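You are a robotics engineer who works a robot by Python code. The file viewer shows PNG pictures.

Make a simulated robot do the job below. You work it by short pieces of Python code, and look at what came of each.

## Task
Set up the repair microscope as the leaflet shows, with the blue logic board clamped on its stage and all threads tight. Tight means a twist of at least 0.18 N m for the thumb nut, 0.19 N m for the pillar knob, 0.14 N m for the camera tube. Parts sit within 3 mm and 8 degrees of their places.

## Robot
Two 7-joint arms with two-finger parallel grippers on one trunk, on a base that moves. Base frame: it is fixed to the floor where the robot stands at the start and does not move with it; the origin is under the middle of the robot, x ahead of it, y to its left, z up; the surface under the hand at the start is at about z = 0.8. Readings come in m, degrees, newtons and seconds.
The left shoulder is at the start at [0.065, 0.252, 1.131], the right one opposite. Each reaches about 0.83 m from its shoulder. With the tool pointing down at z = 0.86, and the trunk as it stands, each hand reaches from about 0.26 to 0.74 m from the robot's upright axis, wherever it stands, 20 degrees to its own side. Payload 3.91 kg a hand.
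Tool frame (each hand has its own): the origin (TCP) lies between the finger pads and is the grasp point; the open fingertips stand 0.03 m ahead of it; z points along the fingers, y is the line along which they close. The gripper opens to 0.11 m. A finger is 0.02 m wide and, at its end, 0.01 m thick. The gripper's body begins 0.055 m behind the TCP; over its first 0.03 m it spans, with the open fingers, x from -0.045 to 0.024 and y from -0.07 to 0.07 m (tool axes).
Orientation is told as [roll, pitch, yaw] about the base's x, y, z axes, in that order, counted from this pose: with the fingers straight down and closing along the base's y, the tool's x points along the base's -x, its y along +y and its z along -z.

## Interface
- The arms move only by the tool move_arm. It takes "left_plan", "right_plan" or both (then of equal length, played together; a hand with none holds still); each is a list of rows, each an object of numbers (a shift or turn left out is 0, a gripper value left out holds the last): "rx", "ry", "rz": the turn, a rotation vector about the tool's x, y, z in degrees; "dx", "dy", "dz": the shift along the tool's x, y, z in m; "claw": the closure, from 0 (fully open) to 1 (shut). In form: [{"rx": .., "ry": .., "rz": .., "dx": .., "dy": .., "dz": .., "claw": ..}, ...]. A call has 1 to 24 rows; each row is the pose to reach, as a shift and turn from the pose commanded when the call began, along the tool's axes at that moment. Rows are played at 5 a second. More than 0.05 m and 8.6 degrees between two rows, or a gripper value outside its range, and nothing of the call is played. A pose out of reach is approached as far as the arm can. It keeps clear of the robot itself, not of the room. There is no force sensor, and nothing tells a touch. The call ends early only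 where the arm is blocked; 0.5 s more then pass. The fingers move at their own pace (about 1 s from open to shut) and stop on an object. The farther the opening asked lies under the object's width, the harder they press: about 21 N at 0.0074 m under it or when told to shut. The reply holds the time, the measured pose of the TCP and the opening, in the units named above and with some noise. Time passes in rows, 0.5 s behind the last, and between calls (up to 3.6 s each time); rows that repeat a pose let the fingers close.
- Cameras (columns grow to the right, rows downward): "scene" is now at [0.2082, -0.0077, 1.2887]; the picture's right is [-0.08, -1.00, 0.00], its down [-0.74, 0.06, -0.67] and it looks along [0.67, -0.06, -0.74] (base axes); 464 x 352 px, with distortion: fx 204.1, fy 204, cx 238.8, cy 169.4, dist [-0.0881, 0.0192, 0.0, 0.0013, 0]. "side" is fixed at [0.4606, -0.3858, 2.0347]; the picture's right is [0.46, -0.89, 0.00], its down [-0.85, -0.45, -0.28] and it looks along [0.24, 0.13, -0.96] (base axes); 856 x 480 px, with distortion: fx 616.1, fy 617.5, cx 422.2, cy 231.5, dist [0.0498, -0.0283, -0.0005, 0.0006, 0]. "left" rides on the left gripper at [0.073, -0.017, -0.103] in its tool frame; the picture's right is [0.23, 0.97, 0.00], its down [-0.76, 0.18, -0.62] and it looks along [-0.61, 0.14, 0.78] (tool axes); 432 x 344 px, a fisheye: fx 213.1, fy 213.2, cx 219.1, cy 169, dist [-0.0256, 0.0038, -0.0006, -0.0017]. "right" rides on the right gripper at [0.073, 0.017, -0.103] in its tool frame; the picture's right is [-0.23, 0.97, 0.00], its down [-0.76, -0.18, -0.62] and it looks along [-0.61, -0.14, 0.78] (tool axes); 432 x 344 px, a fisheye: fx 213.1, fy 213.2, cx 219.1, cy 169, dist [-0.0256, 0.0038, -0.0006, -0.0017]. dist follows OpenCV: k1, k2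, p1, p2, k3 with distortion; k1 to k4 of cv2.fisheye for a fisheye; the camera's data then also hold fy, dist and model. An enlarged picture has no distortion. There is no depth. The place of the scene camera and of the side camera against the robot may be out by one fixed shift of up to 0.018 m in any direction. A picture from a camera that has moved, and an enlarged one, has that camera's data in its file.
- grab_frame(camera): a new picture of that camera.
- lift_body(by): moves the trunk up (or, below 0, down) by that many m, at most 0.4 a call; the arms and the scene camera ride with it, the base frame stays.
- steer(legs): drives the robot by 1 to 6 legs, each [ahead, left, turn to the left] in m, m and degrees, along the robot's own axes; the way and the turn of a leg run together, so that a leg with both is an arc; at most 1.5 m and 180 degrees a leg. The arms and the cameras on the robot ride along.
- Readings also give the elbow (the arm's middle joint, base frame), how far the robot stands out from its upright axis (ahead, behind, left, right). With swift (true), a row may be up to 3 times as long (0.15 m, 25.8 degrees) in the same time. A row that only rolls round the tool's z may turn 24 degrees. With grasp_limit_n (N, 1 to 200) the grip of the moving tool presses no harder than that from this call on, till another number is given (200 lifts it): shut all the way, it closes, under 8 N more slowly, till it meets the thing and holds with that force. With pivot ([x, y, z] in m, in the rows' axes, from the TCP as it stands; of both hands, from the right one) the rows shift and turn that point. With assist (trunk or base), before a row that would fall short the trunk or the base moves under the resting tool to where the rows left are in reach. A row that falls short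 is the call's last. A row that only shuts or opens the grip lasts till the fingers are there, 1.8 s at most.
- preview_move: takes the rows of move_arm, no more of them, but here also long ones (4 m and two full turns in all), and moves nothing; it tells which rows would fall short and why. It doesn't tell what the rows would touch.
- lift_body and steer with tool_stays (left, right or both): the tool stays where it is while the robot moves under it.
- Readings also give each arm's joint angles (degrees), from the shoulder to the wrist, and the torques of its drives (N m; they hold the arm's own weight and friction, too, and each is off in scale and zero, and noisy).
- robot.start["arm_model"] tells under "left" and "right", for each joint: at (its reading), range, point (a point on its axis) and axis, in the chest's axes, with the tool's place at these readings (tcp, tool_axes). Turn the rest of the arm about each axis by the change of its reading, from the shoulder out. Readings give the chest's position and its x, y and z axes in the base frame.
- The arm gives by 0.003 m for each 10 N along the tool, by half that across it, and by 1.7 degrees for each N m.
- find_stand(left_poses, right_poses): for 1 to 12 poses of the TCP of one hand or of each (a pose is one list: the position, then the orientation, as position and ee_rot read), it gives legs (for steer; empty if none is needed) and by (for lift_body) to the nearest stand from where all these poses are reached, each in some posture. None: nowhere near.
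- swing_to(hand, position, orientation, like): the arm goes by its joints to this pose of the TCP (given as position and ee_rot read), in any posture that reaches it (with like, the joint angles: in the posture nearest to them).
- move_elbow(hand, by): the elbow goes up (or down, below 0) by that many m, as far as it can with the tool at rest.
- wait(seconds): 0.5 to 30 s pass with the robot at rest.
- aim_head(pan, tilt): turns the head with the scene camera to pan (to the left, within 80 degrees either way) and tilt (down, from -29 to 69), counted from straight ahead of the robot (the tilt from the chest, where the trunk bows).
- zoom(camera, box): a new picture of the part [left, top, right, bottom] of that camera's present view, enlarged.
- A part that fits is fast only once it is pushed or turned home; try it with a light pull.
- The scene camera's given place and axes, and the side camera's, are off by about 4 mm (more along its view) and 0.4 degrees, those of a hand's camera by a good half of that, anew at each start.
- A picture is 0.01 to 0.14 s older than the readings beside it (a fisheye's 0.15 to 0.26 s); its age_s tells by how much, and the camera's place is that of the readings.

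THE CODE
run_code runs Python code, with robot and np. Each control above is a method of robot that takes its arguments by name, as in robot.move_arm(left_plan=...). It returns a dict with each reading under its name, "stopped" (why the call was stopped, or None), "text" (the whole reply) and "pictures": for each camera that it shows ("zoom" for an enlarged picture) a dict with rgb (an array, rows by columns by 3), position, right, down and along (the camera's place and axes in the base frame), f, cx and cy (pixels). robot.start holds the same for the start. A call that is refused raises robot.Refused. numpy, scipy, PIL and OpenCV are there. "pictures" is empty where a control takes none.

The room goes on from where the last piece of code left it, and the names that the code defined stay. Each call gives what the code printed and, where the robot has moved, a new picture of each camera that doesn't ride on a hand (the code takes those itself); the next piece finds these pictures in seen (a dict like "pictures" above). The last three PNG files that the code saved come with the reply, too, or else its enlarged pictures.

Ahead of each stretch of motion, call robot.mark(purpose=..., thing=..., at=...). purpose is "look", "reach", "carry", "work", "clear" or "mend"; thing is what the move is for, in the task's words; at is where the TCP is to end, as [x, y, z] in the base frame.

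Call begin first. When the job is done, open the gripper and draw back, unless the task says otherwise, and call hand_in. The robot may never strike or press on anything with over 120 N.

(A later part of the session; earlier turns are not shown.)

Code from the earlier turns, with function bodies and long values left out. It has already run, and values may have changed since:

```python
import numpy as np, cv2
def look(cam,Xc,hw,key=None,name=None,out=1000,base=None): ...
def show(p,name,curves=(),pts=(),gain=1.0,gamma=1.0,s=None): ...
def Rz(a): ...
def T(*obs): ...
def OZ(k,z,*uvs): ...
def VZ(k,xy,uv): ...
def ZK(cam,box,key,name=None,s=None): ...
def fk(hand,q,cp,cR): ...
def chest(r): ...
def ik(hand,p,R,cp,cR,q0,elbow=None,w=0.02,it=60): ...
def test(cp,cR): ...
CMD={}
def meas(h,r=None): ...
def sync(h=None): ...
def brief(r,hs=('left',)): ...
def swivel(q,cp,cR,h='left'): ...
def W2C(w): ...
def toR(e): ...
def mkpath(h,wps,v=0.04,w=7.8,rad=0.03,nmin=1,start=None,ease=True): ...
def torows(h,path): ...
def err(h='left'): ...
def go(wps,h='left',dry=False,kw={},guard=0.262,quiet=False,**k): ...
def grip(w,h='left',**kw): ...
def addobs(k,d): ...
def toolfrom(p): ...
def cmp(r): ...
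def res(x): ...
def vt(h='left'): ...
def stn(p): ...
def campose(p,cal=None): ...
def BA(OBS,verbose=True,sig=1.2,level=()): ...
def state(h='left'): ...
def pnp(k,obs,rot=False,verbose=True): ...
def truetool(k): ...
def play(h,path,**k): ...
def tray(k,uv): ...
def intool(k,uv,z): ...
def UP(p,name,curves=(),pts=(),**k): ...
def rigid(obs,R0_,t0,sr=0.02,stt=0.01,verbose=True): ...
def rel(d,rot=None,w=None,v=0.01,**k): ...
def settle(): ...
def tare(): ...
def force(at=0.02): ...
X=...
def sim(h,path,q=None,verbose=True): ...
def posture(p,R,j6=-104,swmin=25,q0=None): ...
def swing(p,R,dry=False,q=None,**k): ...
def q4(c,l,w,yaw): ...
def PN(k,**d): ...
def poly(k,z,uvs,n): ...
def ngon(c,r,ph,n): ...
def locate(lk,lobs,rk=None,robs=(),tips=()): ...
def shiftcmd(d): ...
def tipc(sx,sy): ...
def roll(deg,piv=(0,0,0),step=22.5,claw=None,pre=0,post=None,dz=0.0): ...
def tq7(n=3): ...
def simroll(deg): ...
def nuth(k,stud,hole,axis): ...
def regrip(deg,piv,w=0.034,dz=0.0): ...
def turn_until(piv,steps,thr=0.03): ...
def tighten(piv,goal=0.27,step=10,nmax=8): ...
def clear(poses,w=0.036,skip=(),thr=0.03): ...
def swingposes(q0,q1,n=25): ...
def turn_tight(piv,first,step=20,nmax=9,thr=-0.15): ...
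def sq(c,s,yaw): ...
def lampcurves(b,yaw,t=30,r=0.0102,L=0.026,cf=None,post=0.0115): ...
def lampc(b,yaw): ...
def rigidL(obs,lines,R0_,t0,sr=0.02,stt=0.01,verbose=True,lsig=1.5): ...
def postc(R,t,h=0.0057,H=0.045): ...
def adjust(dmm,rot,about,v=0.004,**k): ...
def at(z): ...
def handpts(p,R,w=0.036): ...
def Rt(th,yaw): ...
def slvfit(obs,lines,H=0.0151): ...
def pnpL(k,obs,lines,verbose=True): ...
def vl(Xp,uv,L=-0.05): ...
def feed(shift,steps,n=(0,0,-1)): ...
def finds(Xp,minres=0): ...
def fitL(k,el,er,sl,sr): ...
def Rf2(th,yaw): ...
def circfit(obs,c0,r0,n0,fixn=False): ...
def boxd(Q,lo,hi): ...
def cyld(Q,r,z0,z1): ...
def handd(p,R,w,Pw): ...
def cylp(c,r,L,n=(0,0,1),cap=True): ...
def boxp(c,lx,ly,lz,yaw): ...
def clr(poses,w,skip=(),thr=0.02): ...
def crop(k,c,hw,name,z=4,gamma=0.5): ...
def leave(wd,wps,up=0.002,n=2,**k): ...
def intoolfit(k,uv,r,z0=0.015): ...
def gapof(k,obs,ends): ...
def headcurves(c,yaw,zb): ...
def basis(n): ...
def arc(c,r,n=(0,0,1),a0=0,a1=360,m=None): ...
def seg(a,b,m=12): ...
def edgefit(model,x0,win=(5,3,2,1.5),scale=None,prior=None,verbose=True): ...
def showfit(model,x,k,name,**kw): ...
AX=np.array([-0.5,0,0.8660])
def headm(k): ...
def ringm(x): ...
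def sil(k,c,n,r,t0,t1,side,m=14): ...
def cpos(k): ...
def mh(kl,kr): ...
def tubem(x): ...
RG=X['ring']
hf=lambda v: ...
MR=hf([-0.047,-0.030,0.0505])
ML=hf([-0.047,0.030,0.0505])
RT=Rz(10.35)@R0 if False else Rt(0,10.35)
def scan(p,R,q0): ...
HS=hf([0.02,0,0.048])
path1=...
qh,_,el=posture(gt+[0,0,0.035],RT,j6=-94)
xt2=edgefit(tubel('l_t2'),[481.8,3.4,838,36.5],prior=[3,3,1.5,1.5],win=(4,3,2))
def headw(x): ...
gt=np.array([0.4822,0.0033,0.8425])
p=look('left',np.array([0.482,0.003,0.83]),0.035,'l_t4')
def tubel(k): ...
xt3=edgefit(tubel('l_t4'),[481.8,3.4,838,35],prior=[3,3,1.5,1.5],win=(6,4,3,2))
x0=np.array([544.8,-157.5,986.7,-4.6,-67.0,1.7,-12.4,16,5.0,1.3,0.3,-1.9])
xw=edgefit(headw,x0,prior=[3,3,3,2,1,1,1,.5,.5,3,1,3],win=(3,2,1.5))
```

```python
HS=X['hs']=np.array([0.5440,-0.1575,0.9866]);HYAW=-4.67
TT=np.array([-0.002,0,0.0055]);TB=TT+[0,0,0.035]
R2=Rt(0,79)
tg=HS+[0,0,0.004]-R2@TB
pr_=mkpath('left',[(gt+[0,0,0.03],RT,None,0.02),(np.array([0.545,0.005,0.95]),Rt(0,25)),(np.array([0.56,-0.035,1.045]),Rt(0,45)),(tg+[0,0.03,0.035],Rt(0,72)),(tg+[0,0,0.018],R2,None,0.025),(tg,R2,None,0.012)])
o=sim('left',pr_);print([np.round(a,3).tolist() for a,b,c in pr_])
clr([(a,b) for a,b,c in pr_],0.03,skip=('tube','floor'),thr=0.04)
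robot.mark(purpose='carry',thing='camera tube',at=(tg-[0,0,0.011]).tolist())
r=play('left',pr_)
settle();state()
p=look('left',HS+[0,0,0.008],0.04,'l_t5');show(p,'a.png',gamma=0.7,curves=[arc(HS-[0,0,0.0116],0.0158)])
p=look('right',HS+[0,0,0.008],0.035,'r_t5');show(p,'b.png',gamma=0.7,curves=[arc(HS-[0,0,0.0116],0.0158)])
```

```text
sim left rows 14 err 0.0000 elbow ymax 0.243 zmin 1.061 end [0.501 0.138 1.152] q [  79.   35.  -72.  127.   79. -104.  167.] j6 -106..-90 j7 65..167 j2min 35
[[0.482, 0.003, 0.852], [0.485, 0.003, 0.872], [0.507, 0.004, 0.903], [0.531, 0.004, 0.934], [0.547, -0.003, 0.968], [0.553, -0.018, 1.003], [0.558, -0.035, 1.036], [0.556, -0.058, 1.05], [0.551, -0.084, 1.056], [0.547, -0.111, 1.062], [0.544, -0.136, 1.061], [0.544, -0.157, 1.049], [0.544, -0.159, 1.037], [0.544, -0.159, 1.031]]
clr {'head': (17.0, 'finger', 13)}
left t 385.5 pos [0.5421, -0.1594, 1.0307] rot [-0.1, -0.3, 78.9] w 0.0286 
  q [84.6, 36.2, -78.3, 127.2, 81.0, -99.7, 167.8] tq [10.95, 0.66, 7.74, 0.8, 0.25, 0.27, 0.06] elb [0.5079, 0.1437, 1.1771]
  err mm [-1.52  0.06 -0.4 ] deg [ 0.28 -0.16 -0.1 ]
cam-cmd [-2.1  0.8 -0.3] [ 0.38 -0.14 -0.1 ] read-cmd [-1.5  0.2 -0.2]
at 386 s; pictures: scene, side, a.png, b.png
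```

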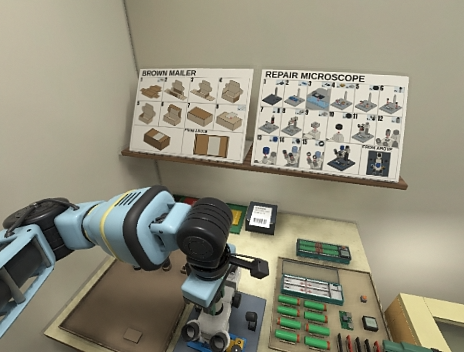

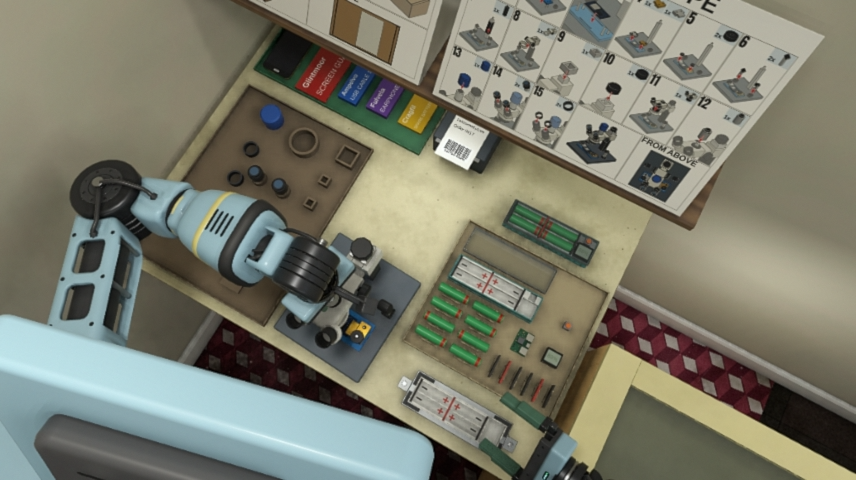

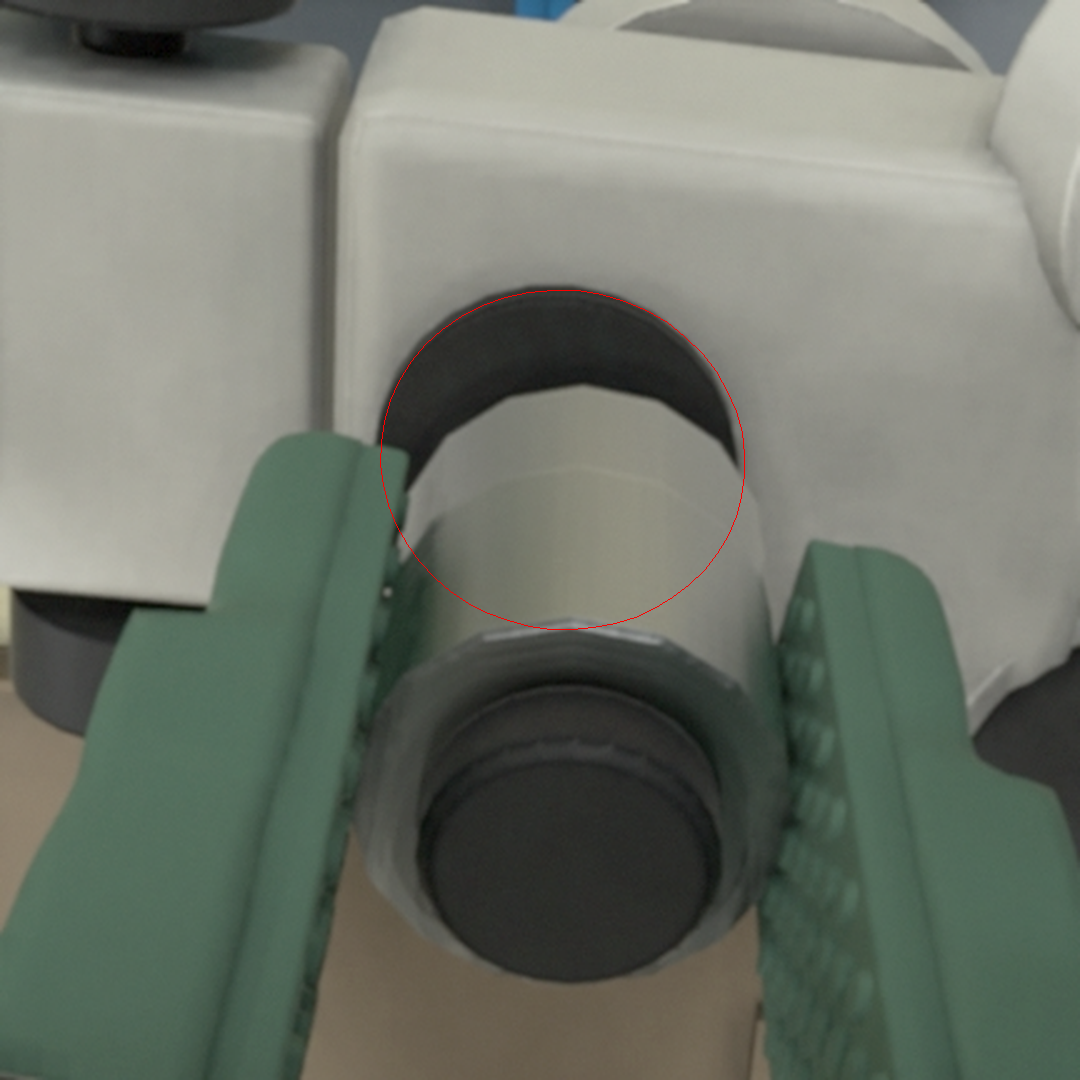

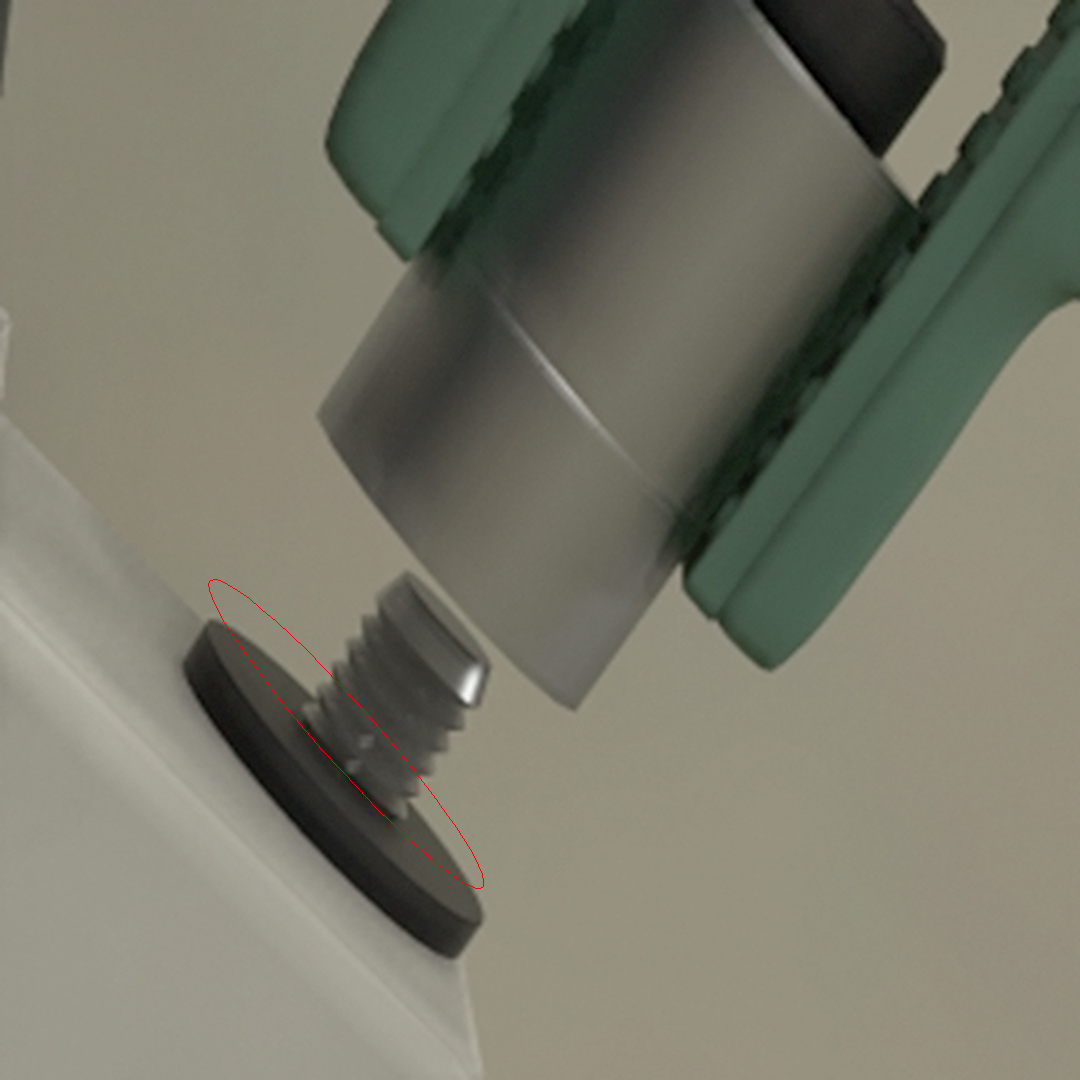

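```python
DC=HS-[0,0,0.0116]
def mt(kl,kr):
    def m(x):
        dl=x[0:3]/1000;dr=x[3:6]/1000;b=HS+x[6:9]/1000;rb=0.0145;n=np.array([np.radians(x[9]),np.radians(x[10]),1]);L=x[11]/1000
        return [(kr,arc(DC+dr,0.0158,a0=-20,a1=30),0),(kr,arc(DC+dr,0.0158,a0=130,a1=165),0),(kr,arc(DC+dr-[0,0,0.003],0.0158,a0=175,a1=335),0),
                (kr,sil(kr,DC+dr,(0,0,1),0.0158,-0.0025,-0.0005,1,4),0),(kr,sil(kr,DC+dr,(0,0,1),0.0158,-0.0025,-0.0005,-1,4),0),
                (kr,sil(kr,b+dr,n,rb,0.001,0.010,1,8),0),(kr,sil(kr,b+dr,n,rb,0.001,0.010,-1,8),0),
                (kr,arc(b+dr,rb,n,a0=185,a1=330),0),
                (kl,arc(DC+dl-[0,0,0.003],0.0158,a0=190,a1=340),0),
                (kl,arc(b+dl,rb,n,a0=195,a1=310),0),(kl,arc(b+dl+n*L,rb,n,a0=200,a1=300),0),(kl,arc(b+dl+n*L,rb,n,a0=10,a1=130),0)]
    return m
m=mt('l_t5','r_t5')
x0=np.array([0.4,1,0, 1.0,0,-2.4, -2.8,0.5,3.5, 0,0,35])
x=edgefit(m,x0,win=(4,3,2,1.5),prior=[2,2,.3,2,.3,2,5,5,5,.3,.3,2])
showfit(m,x,'l_t5','a.png',gamma=0.7);showfit(m,x,'r_t5','b.png',gamma=0.7)
```

```text
fit [ 0.74  0.79 -0.19  1.56 -0.03 -1.78 -2.87 -0.    2.72  0.39  0.45 36.52] rms 0.5 used ['7/7', '5/5', '22/22', '4/4', '4/4', '0/8', '8/8', '20/20', '21/21', '16/16', '10/14', '14/17']
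at 386 s; pictures: a.png, b.png
```

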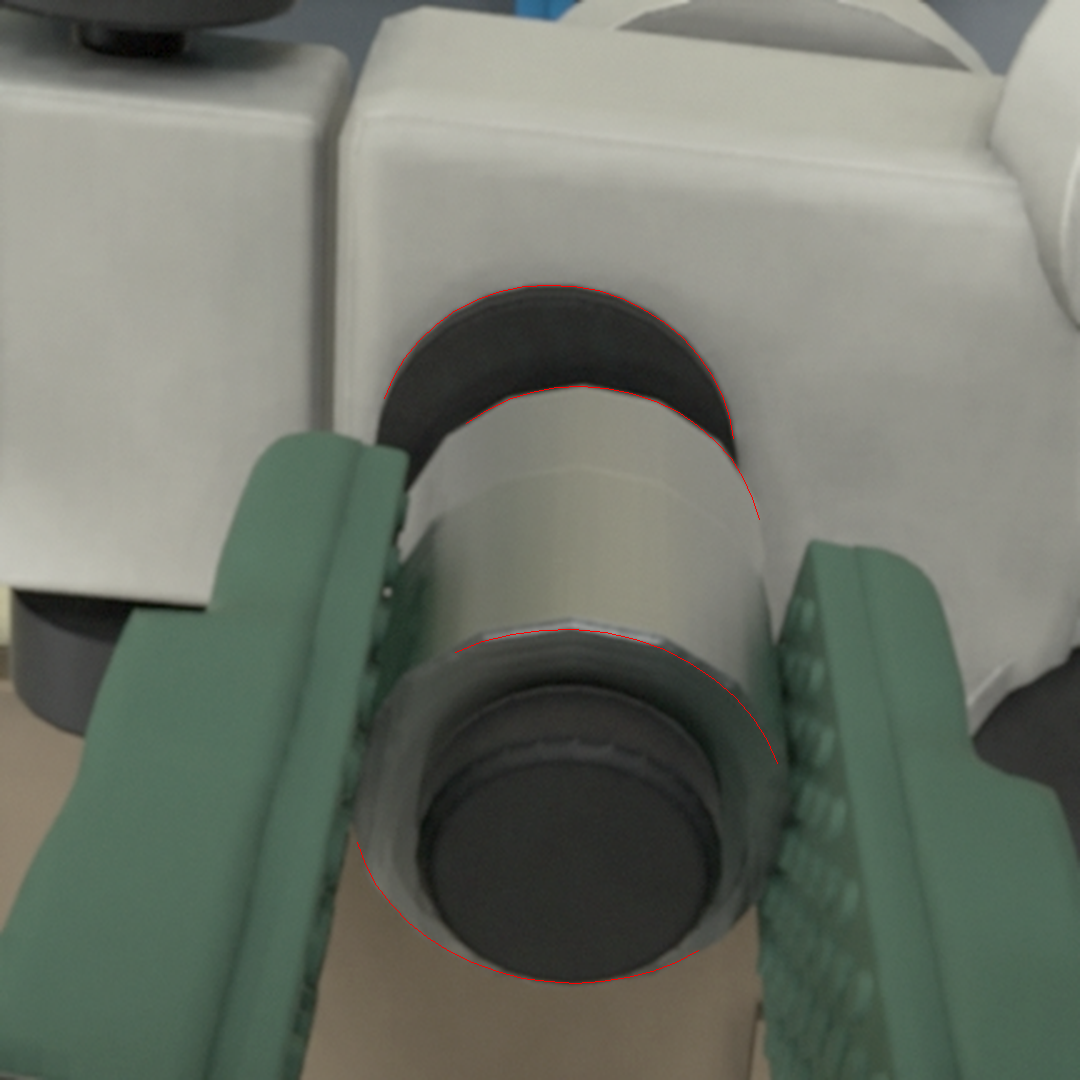

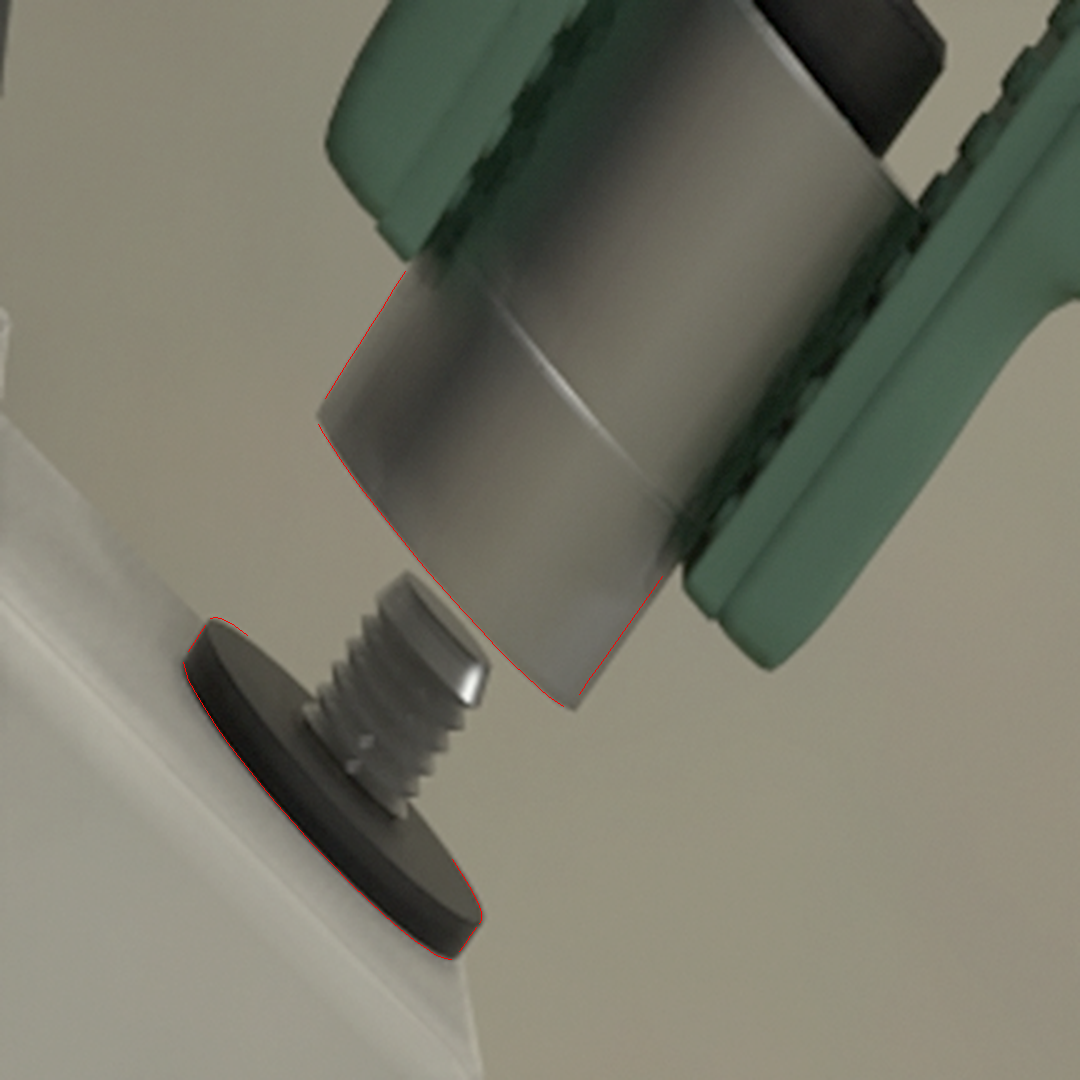

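```python
feed([2.7,0,0],[0.8]);settle();tare()
p=look('left',HS+[0,0,0.008],0.04,'l_t6');p=look('right',HS+[0,0,0.008],0.035,'r_t6')
m=mt('l_t6','r_t6')
x0=np.array([0.7,0.8,0, 1.5,0,-1.8, 0,0,2.2, 0.3,0.3,36])
x=edgefit(m,x0,win=(6,4,3,2,1.5),prior=[2,2,.3,2,.3,2,5,5,5,.3,.3,2])
showfit(m,x,'l_t6','a.png',gamma=0.7);showfit(m,x,'r_t6','b.png',gamma=0.7)
```

```text
left t 386.5 pos [0.5454, -0.1586, 1.031] rot [0.0, -0.3, 78.9] w 0.0286 
  q [84.6, 36.0, -78.2, 126.5, 81.0, -99.6, 167.2] tq [11.66, -0.02, 7.88, 1.11, 0.23, 0.21, 0.16] elb [0.5079, 0.1437, 1.1771]
  err mm [-0.92  0.86  0.7 ] deg [ 0.29 -0.06 -0.1 ]
  hand pushes with F [ 0.  -0.8 -2.2] M [0.17 0.22 0.04] dtq [-0.17 -0.43 -1.1  -0.38  0.24 -0.02  0.04]
fit [ 1.34  0.1  -0.09  1.55 -0.02 -1.83  0.53 -0.38  2.71  0.36  0.29 35.71] rms 0.49 used ['7/7', '5/5', '22/22', '4/4', '4/4', '0/8', '8/8', '20/20', '21/21', '16/16', '7/14', '11/17']
at 387 s; pictures: scene, side, a.png, b.png
```

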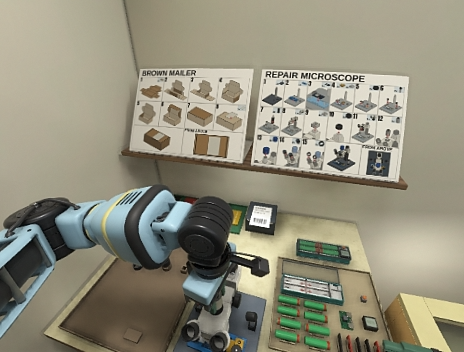

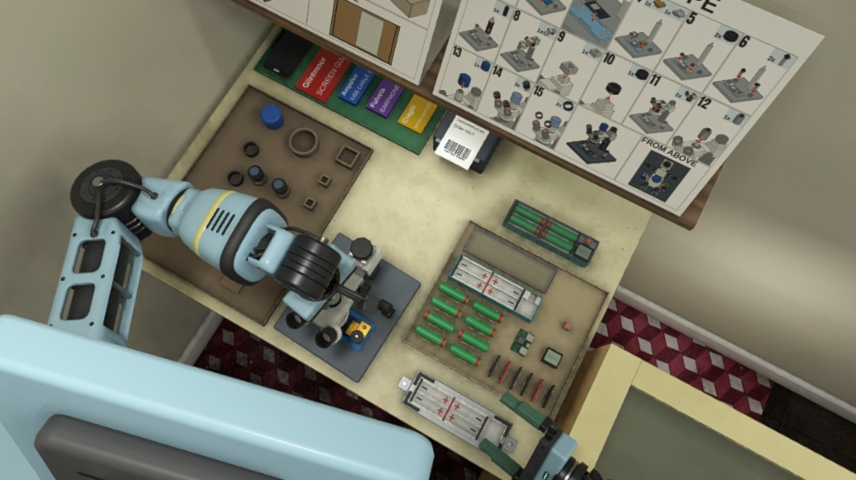

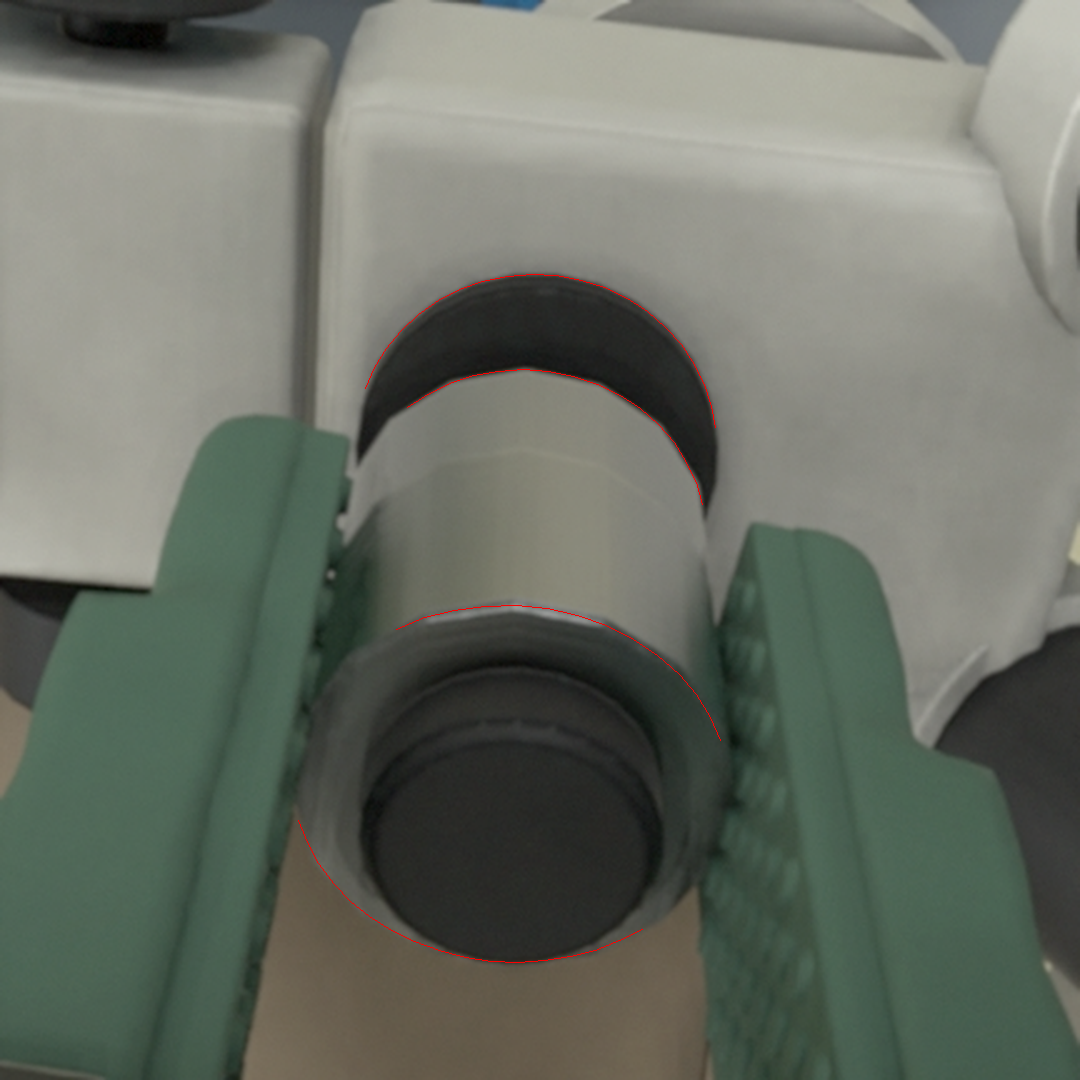

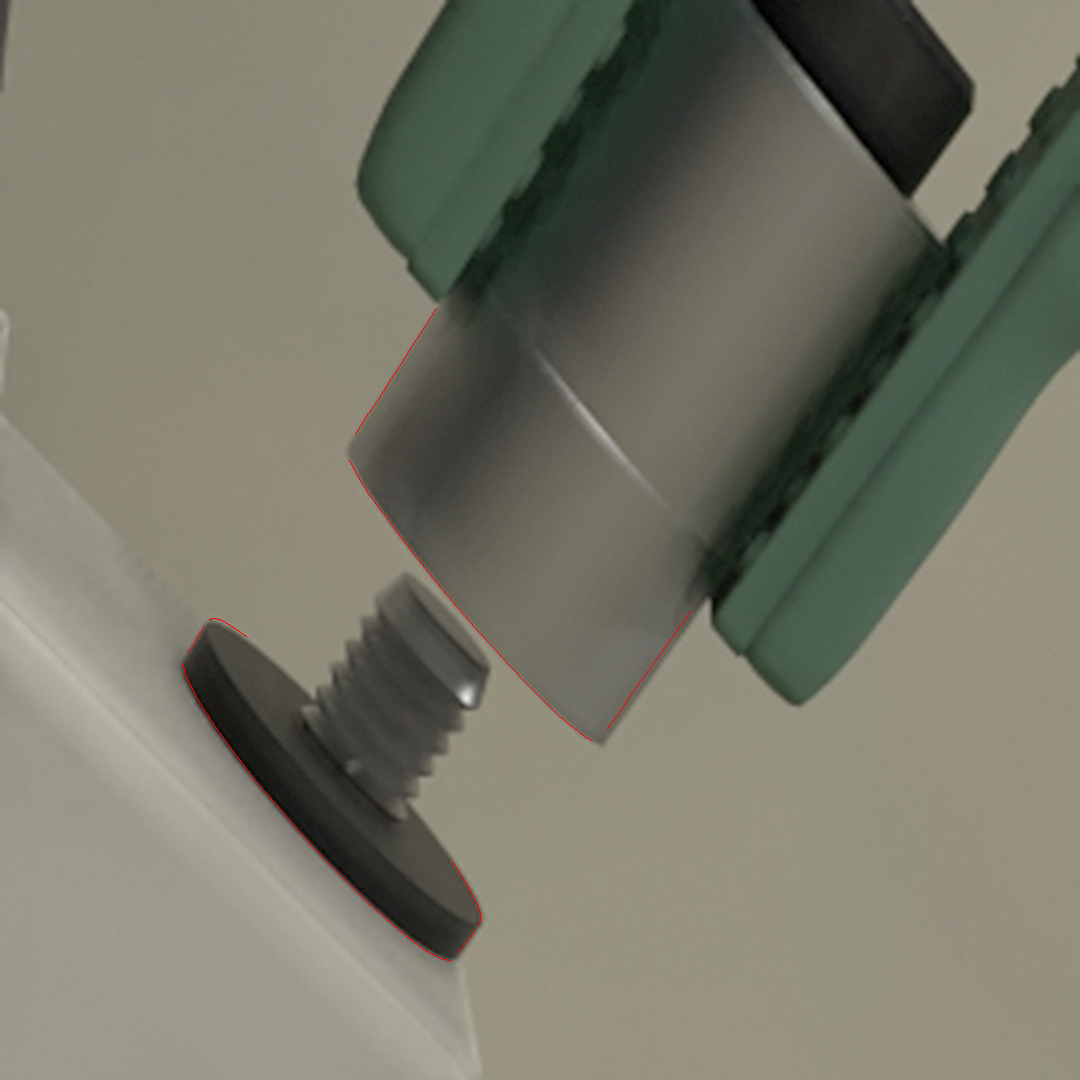

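```python
F=feed([-0.4,0.3,0],[1.5,3.5,5.5,7.5])
for i in range(3):
    if F[2]>-5: F=feed([0,0,0],[2])
print(CMD['left'][0]);settle()
def tgap(k,z0):
    def m(x):
        dr=np.array([x[0],0,x[1]])/1000;b=DC+np.array([x[2],0,x[3]])/1000
        return [(k,arc(DC+dr-[0,0,0.003],0.0158,a0=175,a1=335),0),(k,sil(k,DC+dr,(0,0,1),0.0158,-0.0025,-0.0005,1,4),0),(k,sil(k,DC+dr,(0,0,1),0.0158,-0.0025,-0.0005,-1,4),0),
          (k,arc(b+dr,0.0147,a0=185,a1=330),0),(k,sil(k,b+dr,(0,0,1),0.0147,0.001,0.007,-1,6),0)]
    x=edgefit(m,[1.55,-1.8,0,z0],win=(7,4,2,1.5),prior=[2,2,2,4]);showfit(m,x,k,'b.png',gamma=0.7);return x
p=look('right',HS,0.035,'r_t7');tgap('r_t7',6)
```

```text
left t 388.2 pos [0.5455, -0.1582, 1.0224] rot [-0.2, -0.2, 78.8] w 0.0287 
  q [83.7, 36.2, -78.9, 126.5, 79.4, -98.9, 167.0] tq [11.35, 0.8, 8.38, 0.94, 0.09, 0.29, 0.16] elb [0.5065, 0.1419, 1.1716]
  err mm [-0.42  0.96 -0.4 ] deg [ 0.16 -0.23 -0.2 ]
  hand pushes with F [0.2 0.5 1.7] M [-0.13 -0.12  0.04] dtq [ 0.56  0.43  0.68  0.12 -0.19  0.03  0.04]
left t 388.8 pos [0.5454, -0.158, 1.0222] rot [-0.3, -0.1, 78.8] w 0.0286 
  q [83.6, 36.3, -78.9, 126.5, 79.3, -98.7, 166.8] tq [9.82, 0.83, 6.79, 0.0, -0.03, 0.29, 0.09] elb [0.5052, 0.1462, 1.1709]
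  err mm [-0.52  1.16  1.4 ] deg [ 0.04 -0.31 -0.2 ]
  hand pushes with F [ 2.   0.1 -4.3] M [-0.04  0.08 -0.03] dtq [-0.97  0.46 -0.91 -0.82 -0.31  0.03 -0.03]
left t 389.1 pos [0.5453, -0.1581, 1.0221] rot [-0.4, -0.2, 78.8] w 0.0286 
  q [83.6, 36.3, -78.9, 126.6, 79.2, -98.8, 166.9] tq [8.39, 0.73, 5.53, 0.33, -0.02, 0.45, 0.14] elb [0.5052, 0.1462, 1.1709]
  err mm [-0.62  1.06  3.3 ] deg [ 0.12 -0.43 -0.2 ]
  hand pushes with F [ 0.6 -0.5 -8.6] M [-0.06 -0.17  0.02] dtq [-2.4   0.36 -2.17 -0.49 -0.3   0.19  0.02]
[ 0.5459 -0.1592  1.0188]
fit [ 0.81 -0.83 -0.07  5.23] rms 0.39 used ['22/22', '4/4', '4/4', '19/20', '6/6']
at 390 s; pictures: scene, side, b.png
```

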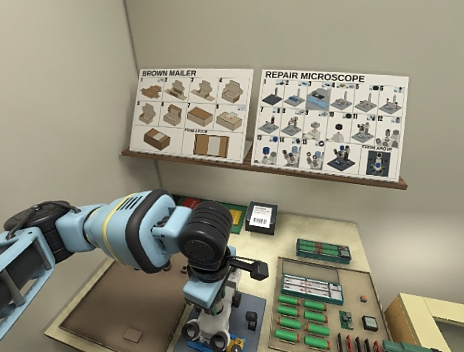

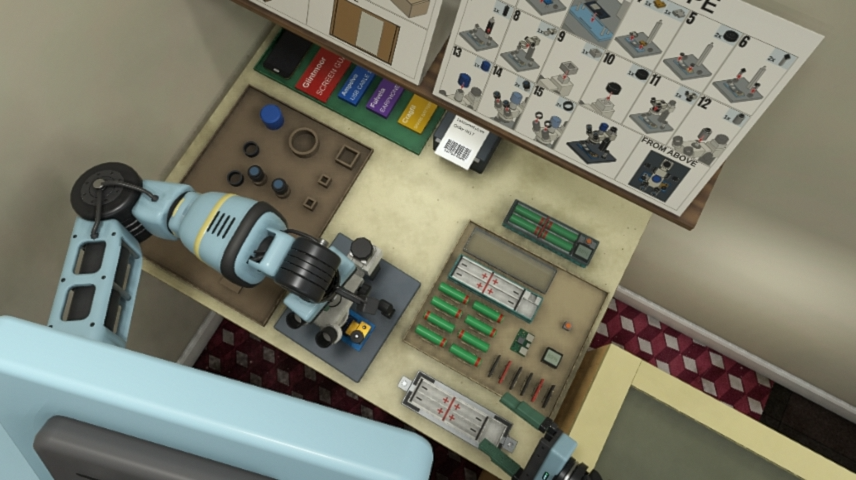

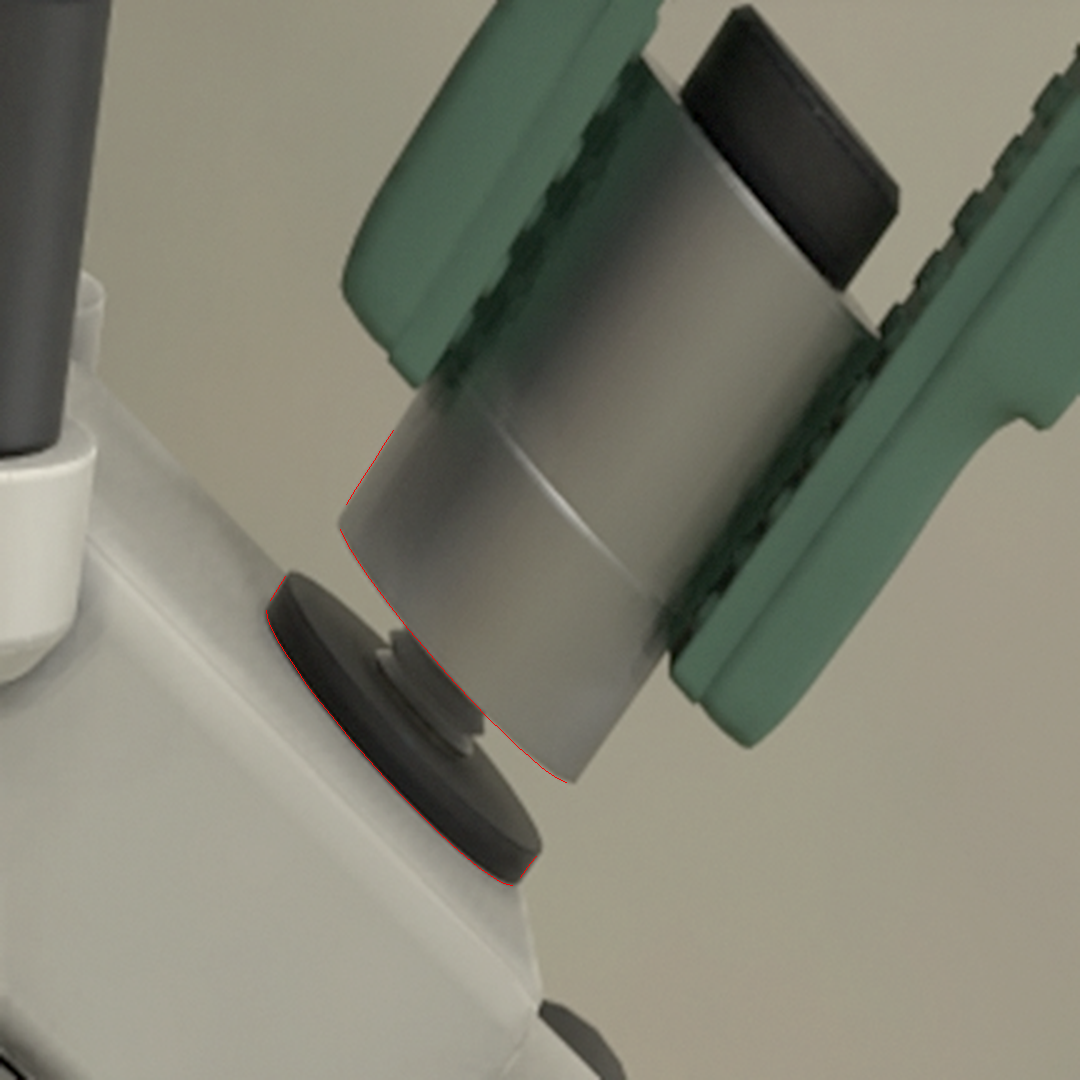

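```python
tp,tR=truetool('l_t6')
print(tR.T@(HS+(x[6:9]+x[0:3])/1000-tp))
PIV=(-0.0018,0.0,0)
o=simroll(315)
robot.mark(purpose='work',thing='camera tube',at=(CMD['left'][0]-[0,0,0.003]).tolist())
r=roll(315,PIV,step=23.6,dz=0.001)
settle();force()
p=look('right',HS,0.035,'r_t8');tgap('r_t8',3.8)
```

```text
[-0.001 -0.     0.04 ]
sim left rows 23 err 0.0000 elbow ymax 0.147 zmin 1.169 end [0.512 0.147 1.226] q [  96.   37.  -93.  126.   84.  -87. -147.] j6 -98..-87 j7 -147..167 j2min 36
roll 315 t 392.8 pos [0.547, -0.1594, 1.0198] yaw 124.3 w 0.0286 j7 -145.9 tq7 0.07 err [-0.3 -0.5  2. ] [ 0.09 -0.66  0.3 ]
  hand pushes with F [ 1.1 -1.5 -3.5] M [ 0.1   0.35 -0.01] dtq [-1.02 -0.59 -0.9  -0.63  0.17  0.2  -0.02]
fit [ 0.8  -0.87 -0.04  3.18] rms 0.37 used ['22/22', '4/4', '4/4', '5/20', '6/6']
at 393 s; pictures: scene, side, b.png
```

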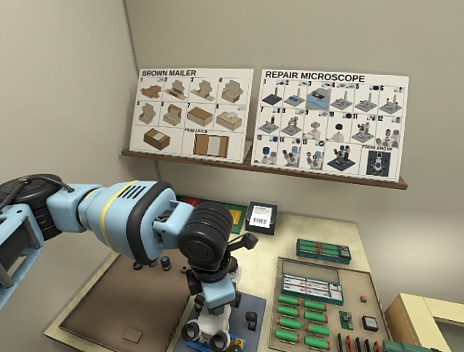

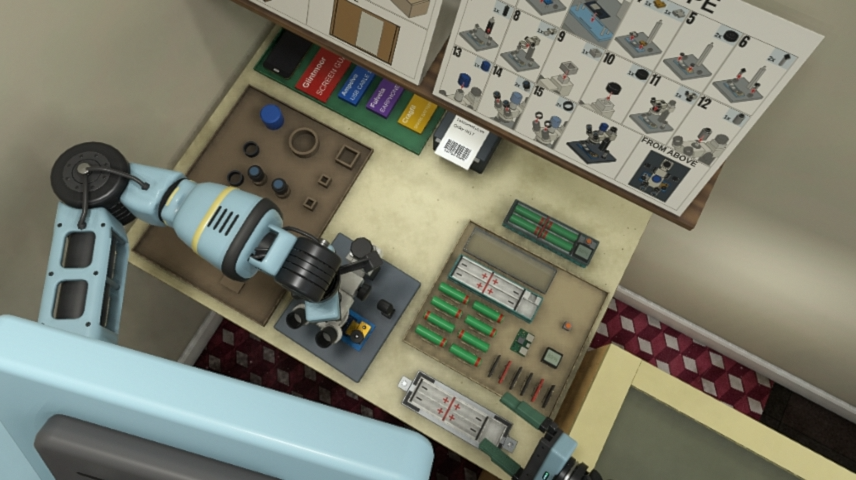

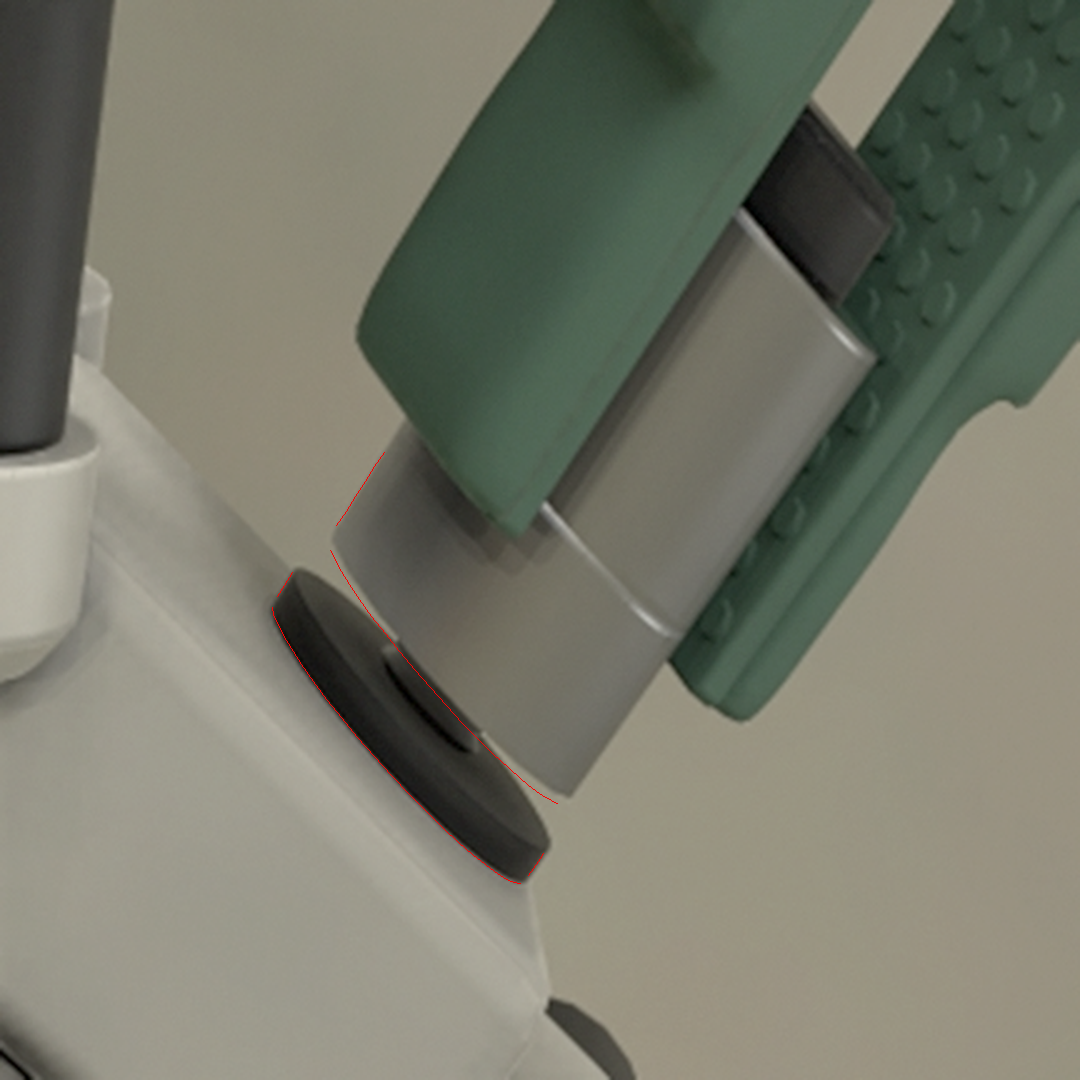

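```python
PIV=(-0.0014,0.0,0)
r=regrip(315,PIV,w=0.04,dz=-0.001)
r=roll(315,PIV,step=23.6,dz=0.0017)
settle();force()
p=look('right',HS,0.035,'r_t9');tgap('r_t9',2.0)
```

```text
roll -315 t 398.0 pos [0.5458, -0.1585, 1.0191] yaw 79.1 w 0.029 j7 166.8 tq7 0.05 err [-0.4  0.6  0.3] [-0.02 -0.1   0.1 ]
roll 315 t 401.3 pos [0.5471, -0.1585, 1.0175] yaw 124.1 w 0.029 j7 -146.7 tq7 0.05 err [-0.2  0.4  0.4] [-0.28 -0.31  0.1 ]
  hand pushes with F [ 1.2 -0.1 -2.1] M [ 0.12  0.29 -0.02] dtq [-0.45 -0.18 -0.72 -0.67  0.07 -0.1  -0.02]
fit [ 1.69 -0.73 -0.    2.12] rms 0.36 used ['22/22', '4/4', '4/4', '19/20', '6/6']
at 402 s; pictures: scene, side, b.png
```

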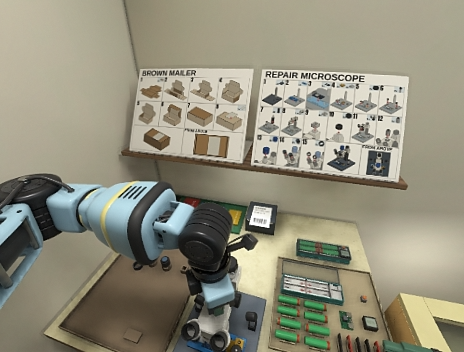

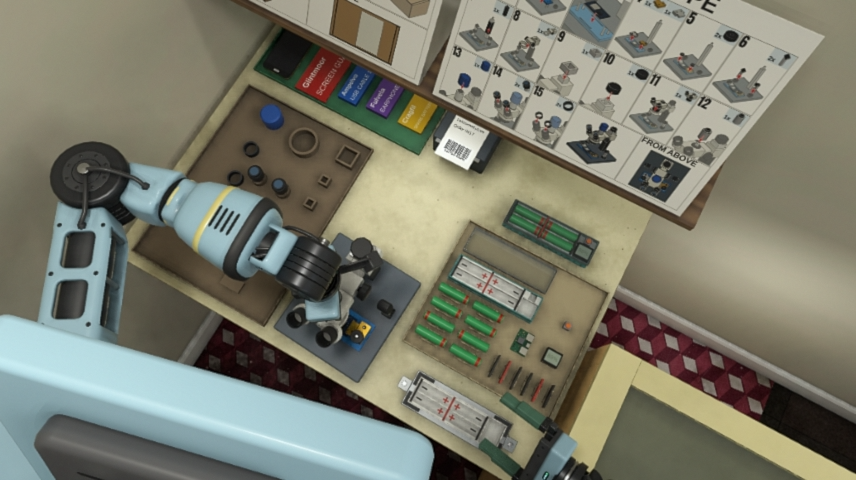

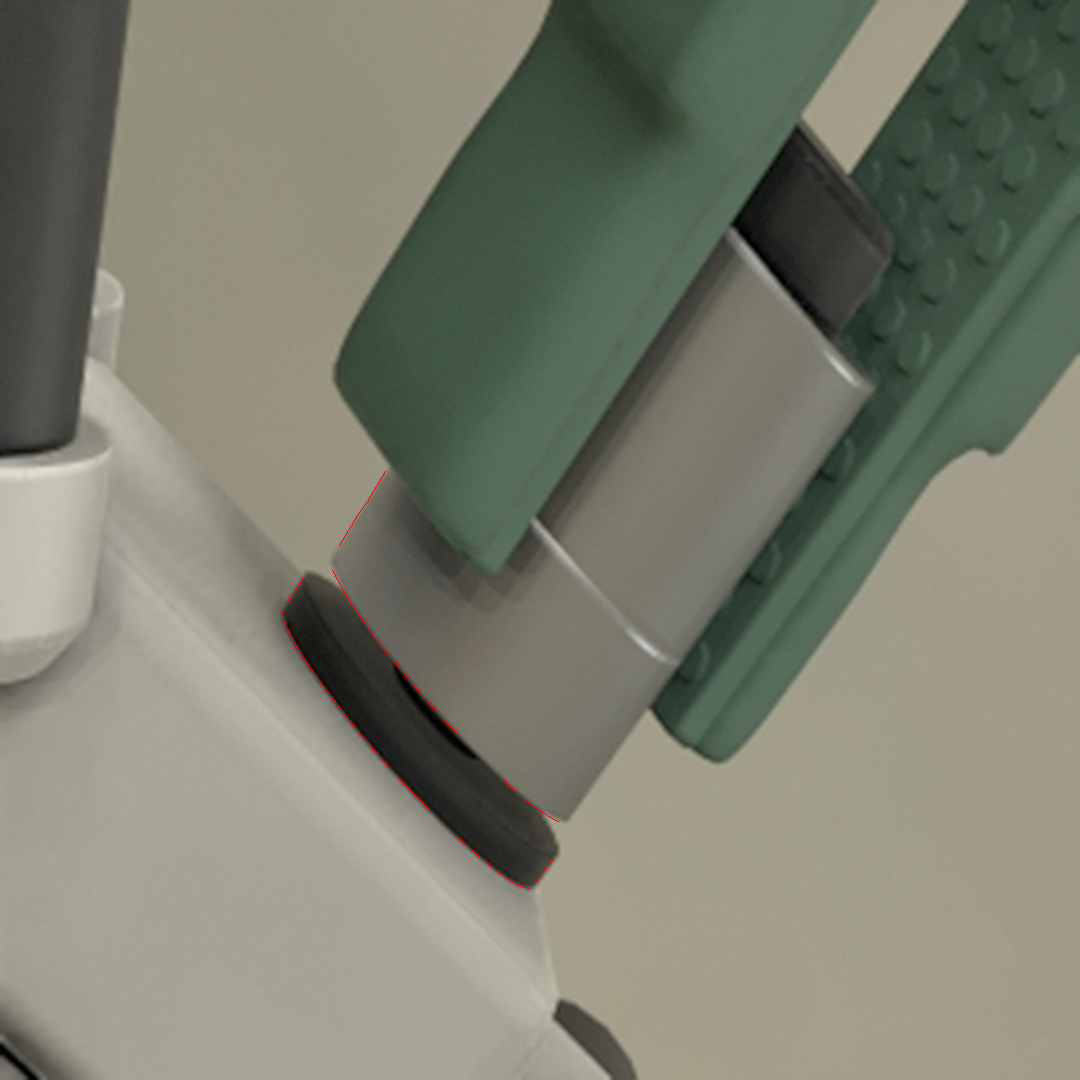

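```python
r=regrip(315,PIV,w=0.04,dz=-0.0005)
r=roll(292.5,PIV,step=23.6,dz=0.0017)
settle();force()
p=look('right',HS,0.035,'r_t10');tgap('r_t10',0.7)
```

```text
roll -315 t 405.9 pos [0.5457, -0.1583, 1.0176] yaw 79.2 w 0.0295 j7 166.7 tq7 0.13 err [-0.5  0.8  0. ] [-0.08  0.12  0.2 ]
roll 292.5 t 409.0 pos [0.547, -0.1593, 1.0155] yaw 146.1 w 0.0294 j7 -124.6 tq7 0.07 err [-0.7 -0.8 -0.4] [ 0.42 -0.28 -0.4 ]
  hand pushes with F [ 1.7 -2.9 -2.6] M [-0.01  0.1  -0.04] dtq [-0.31 -0.79 -0.07 -0.48 -0.24  0.64 -0.04]
fit [ 1.42 -0.94 -0.05  0.72] rms 0.52 used ['22/22', '4/4', '4/4', '20/20', '6/6']
at 409 s; pictures: scene, side, b.png
```

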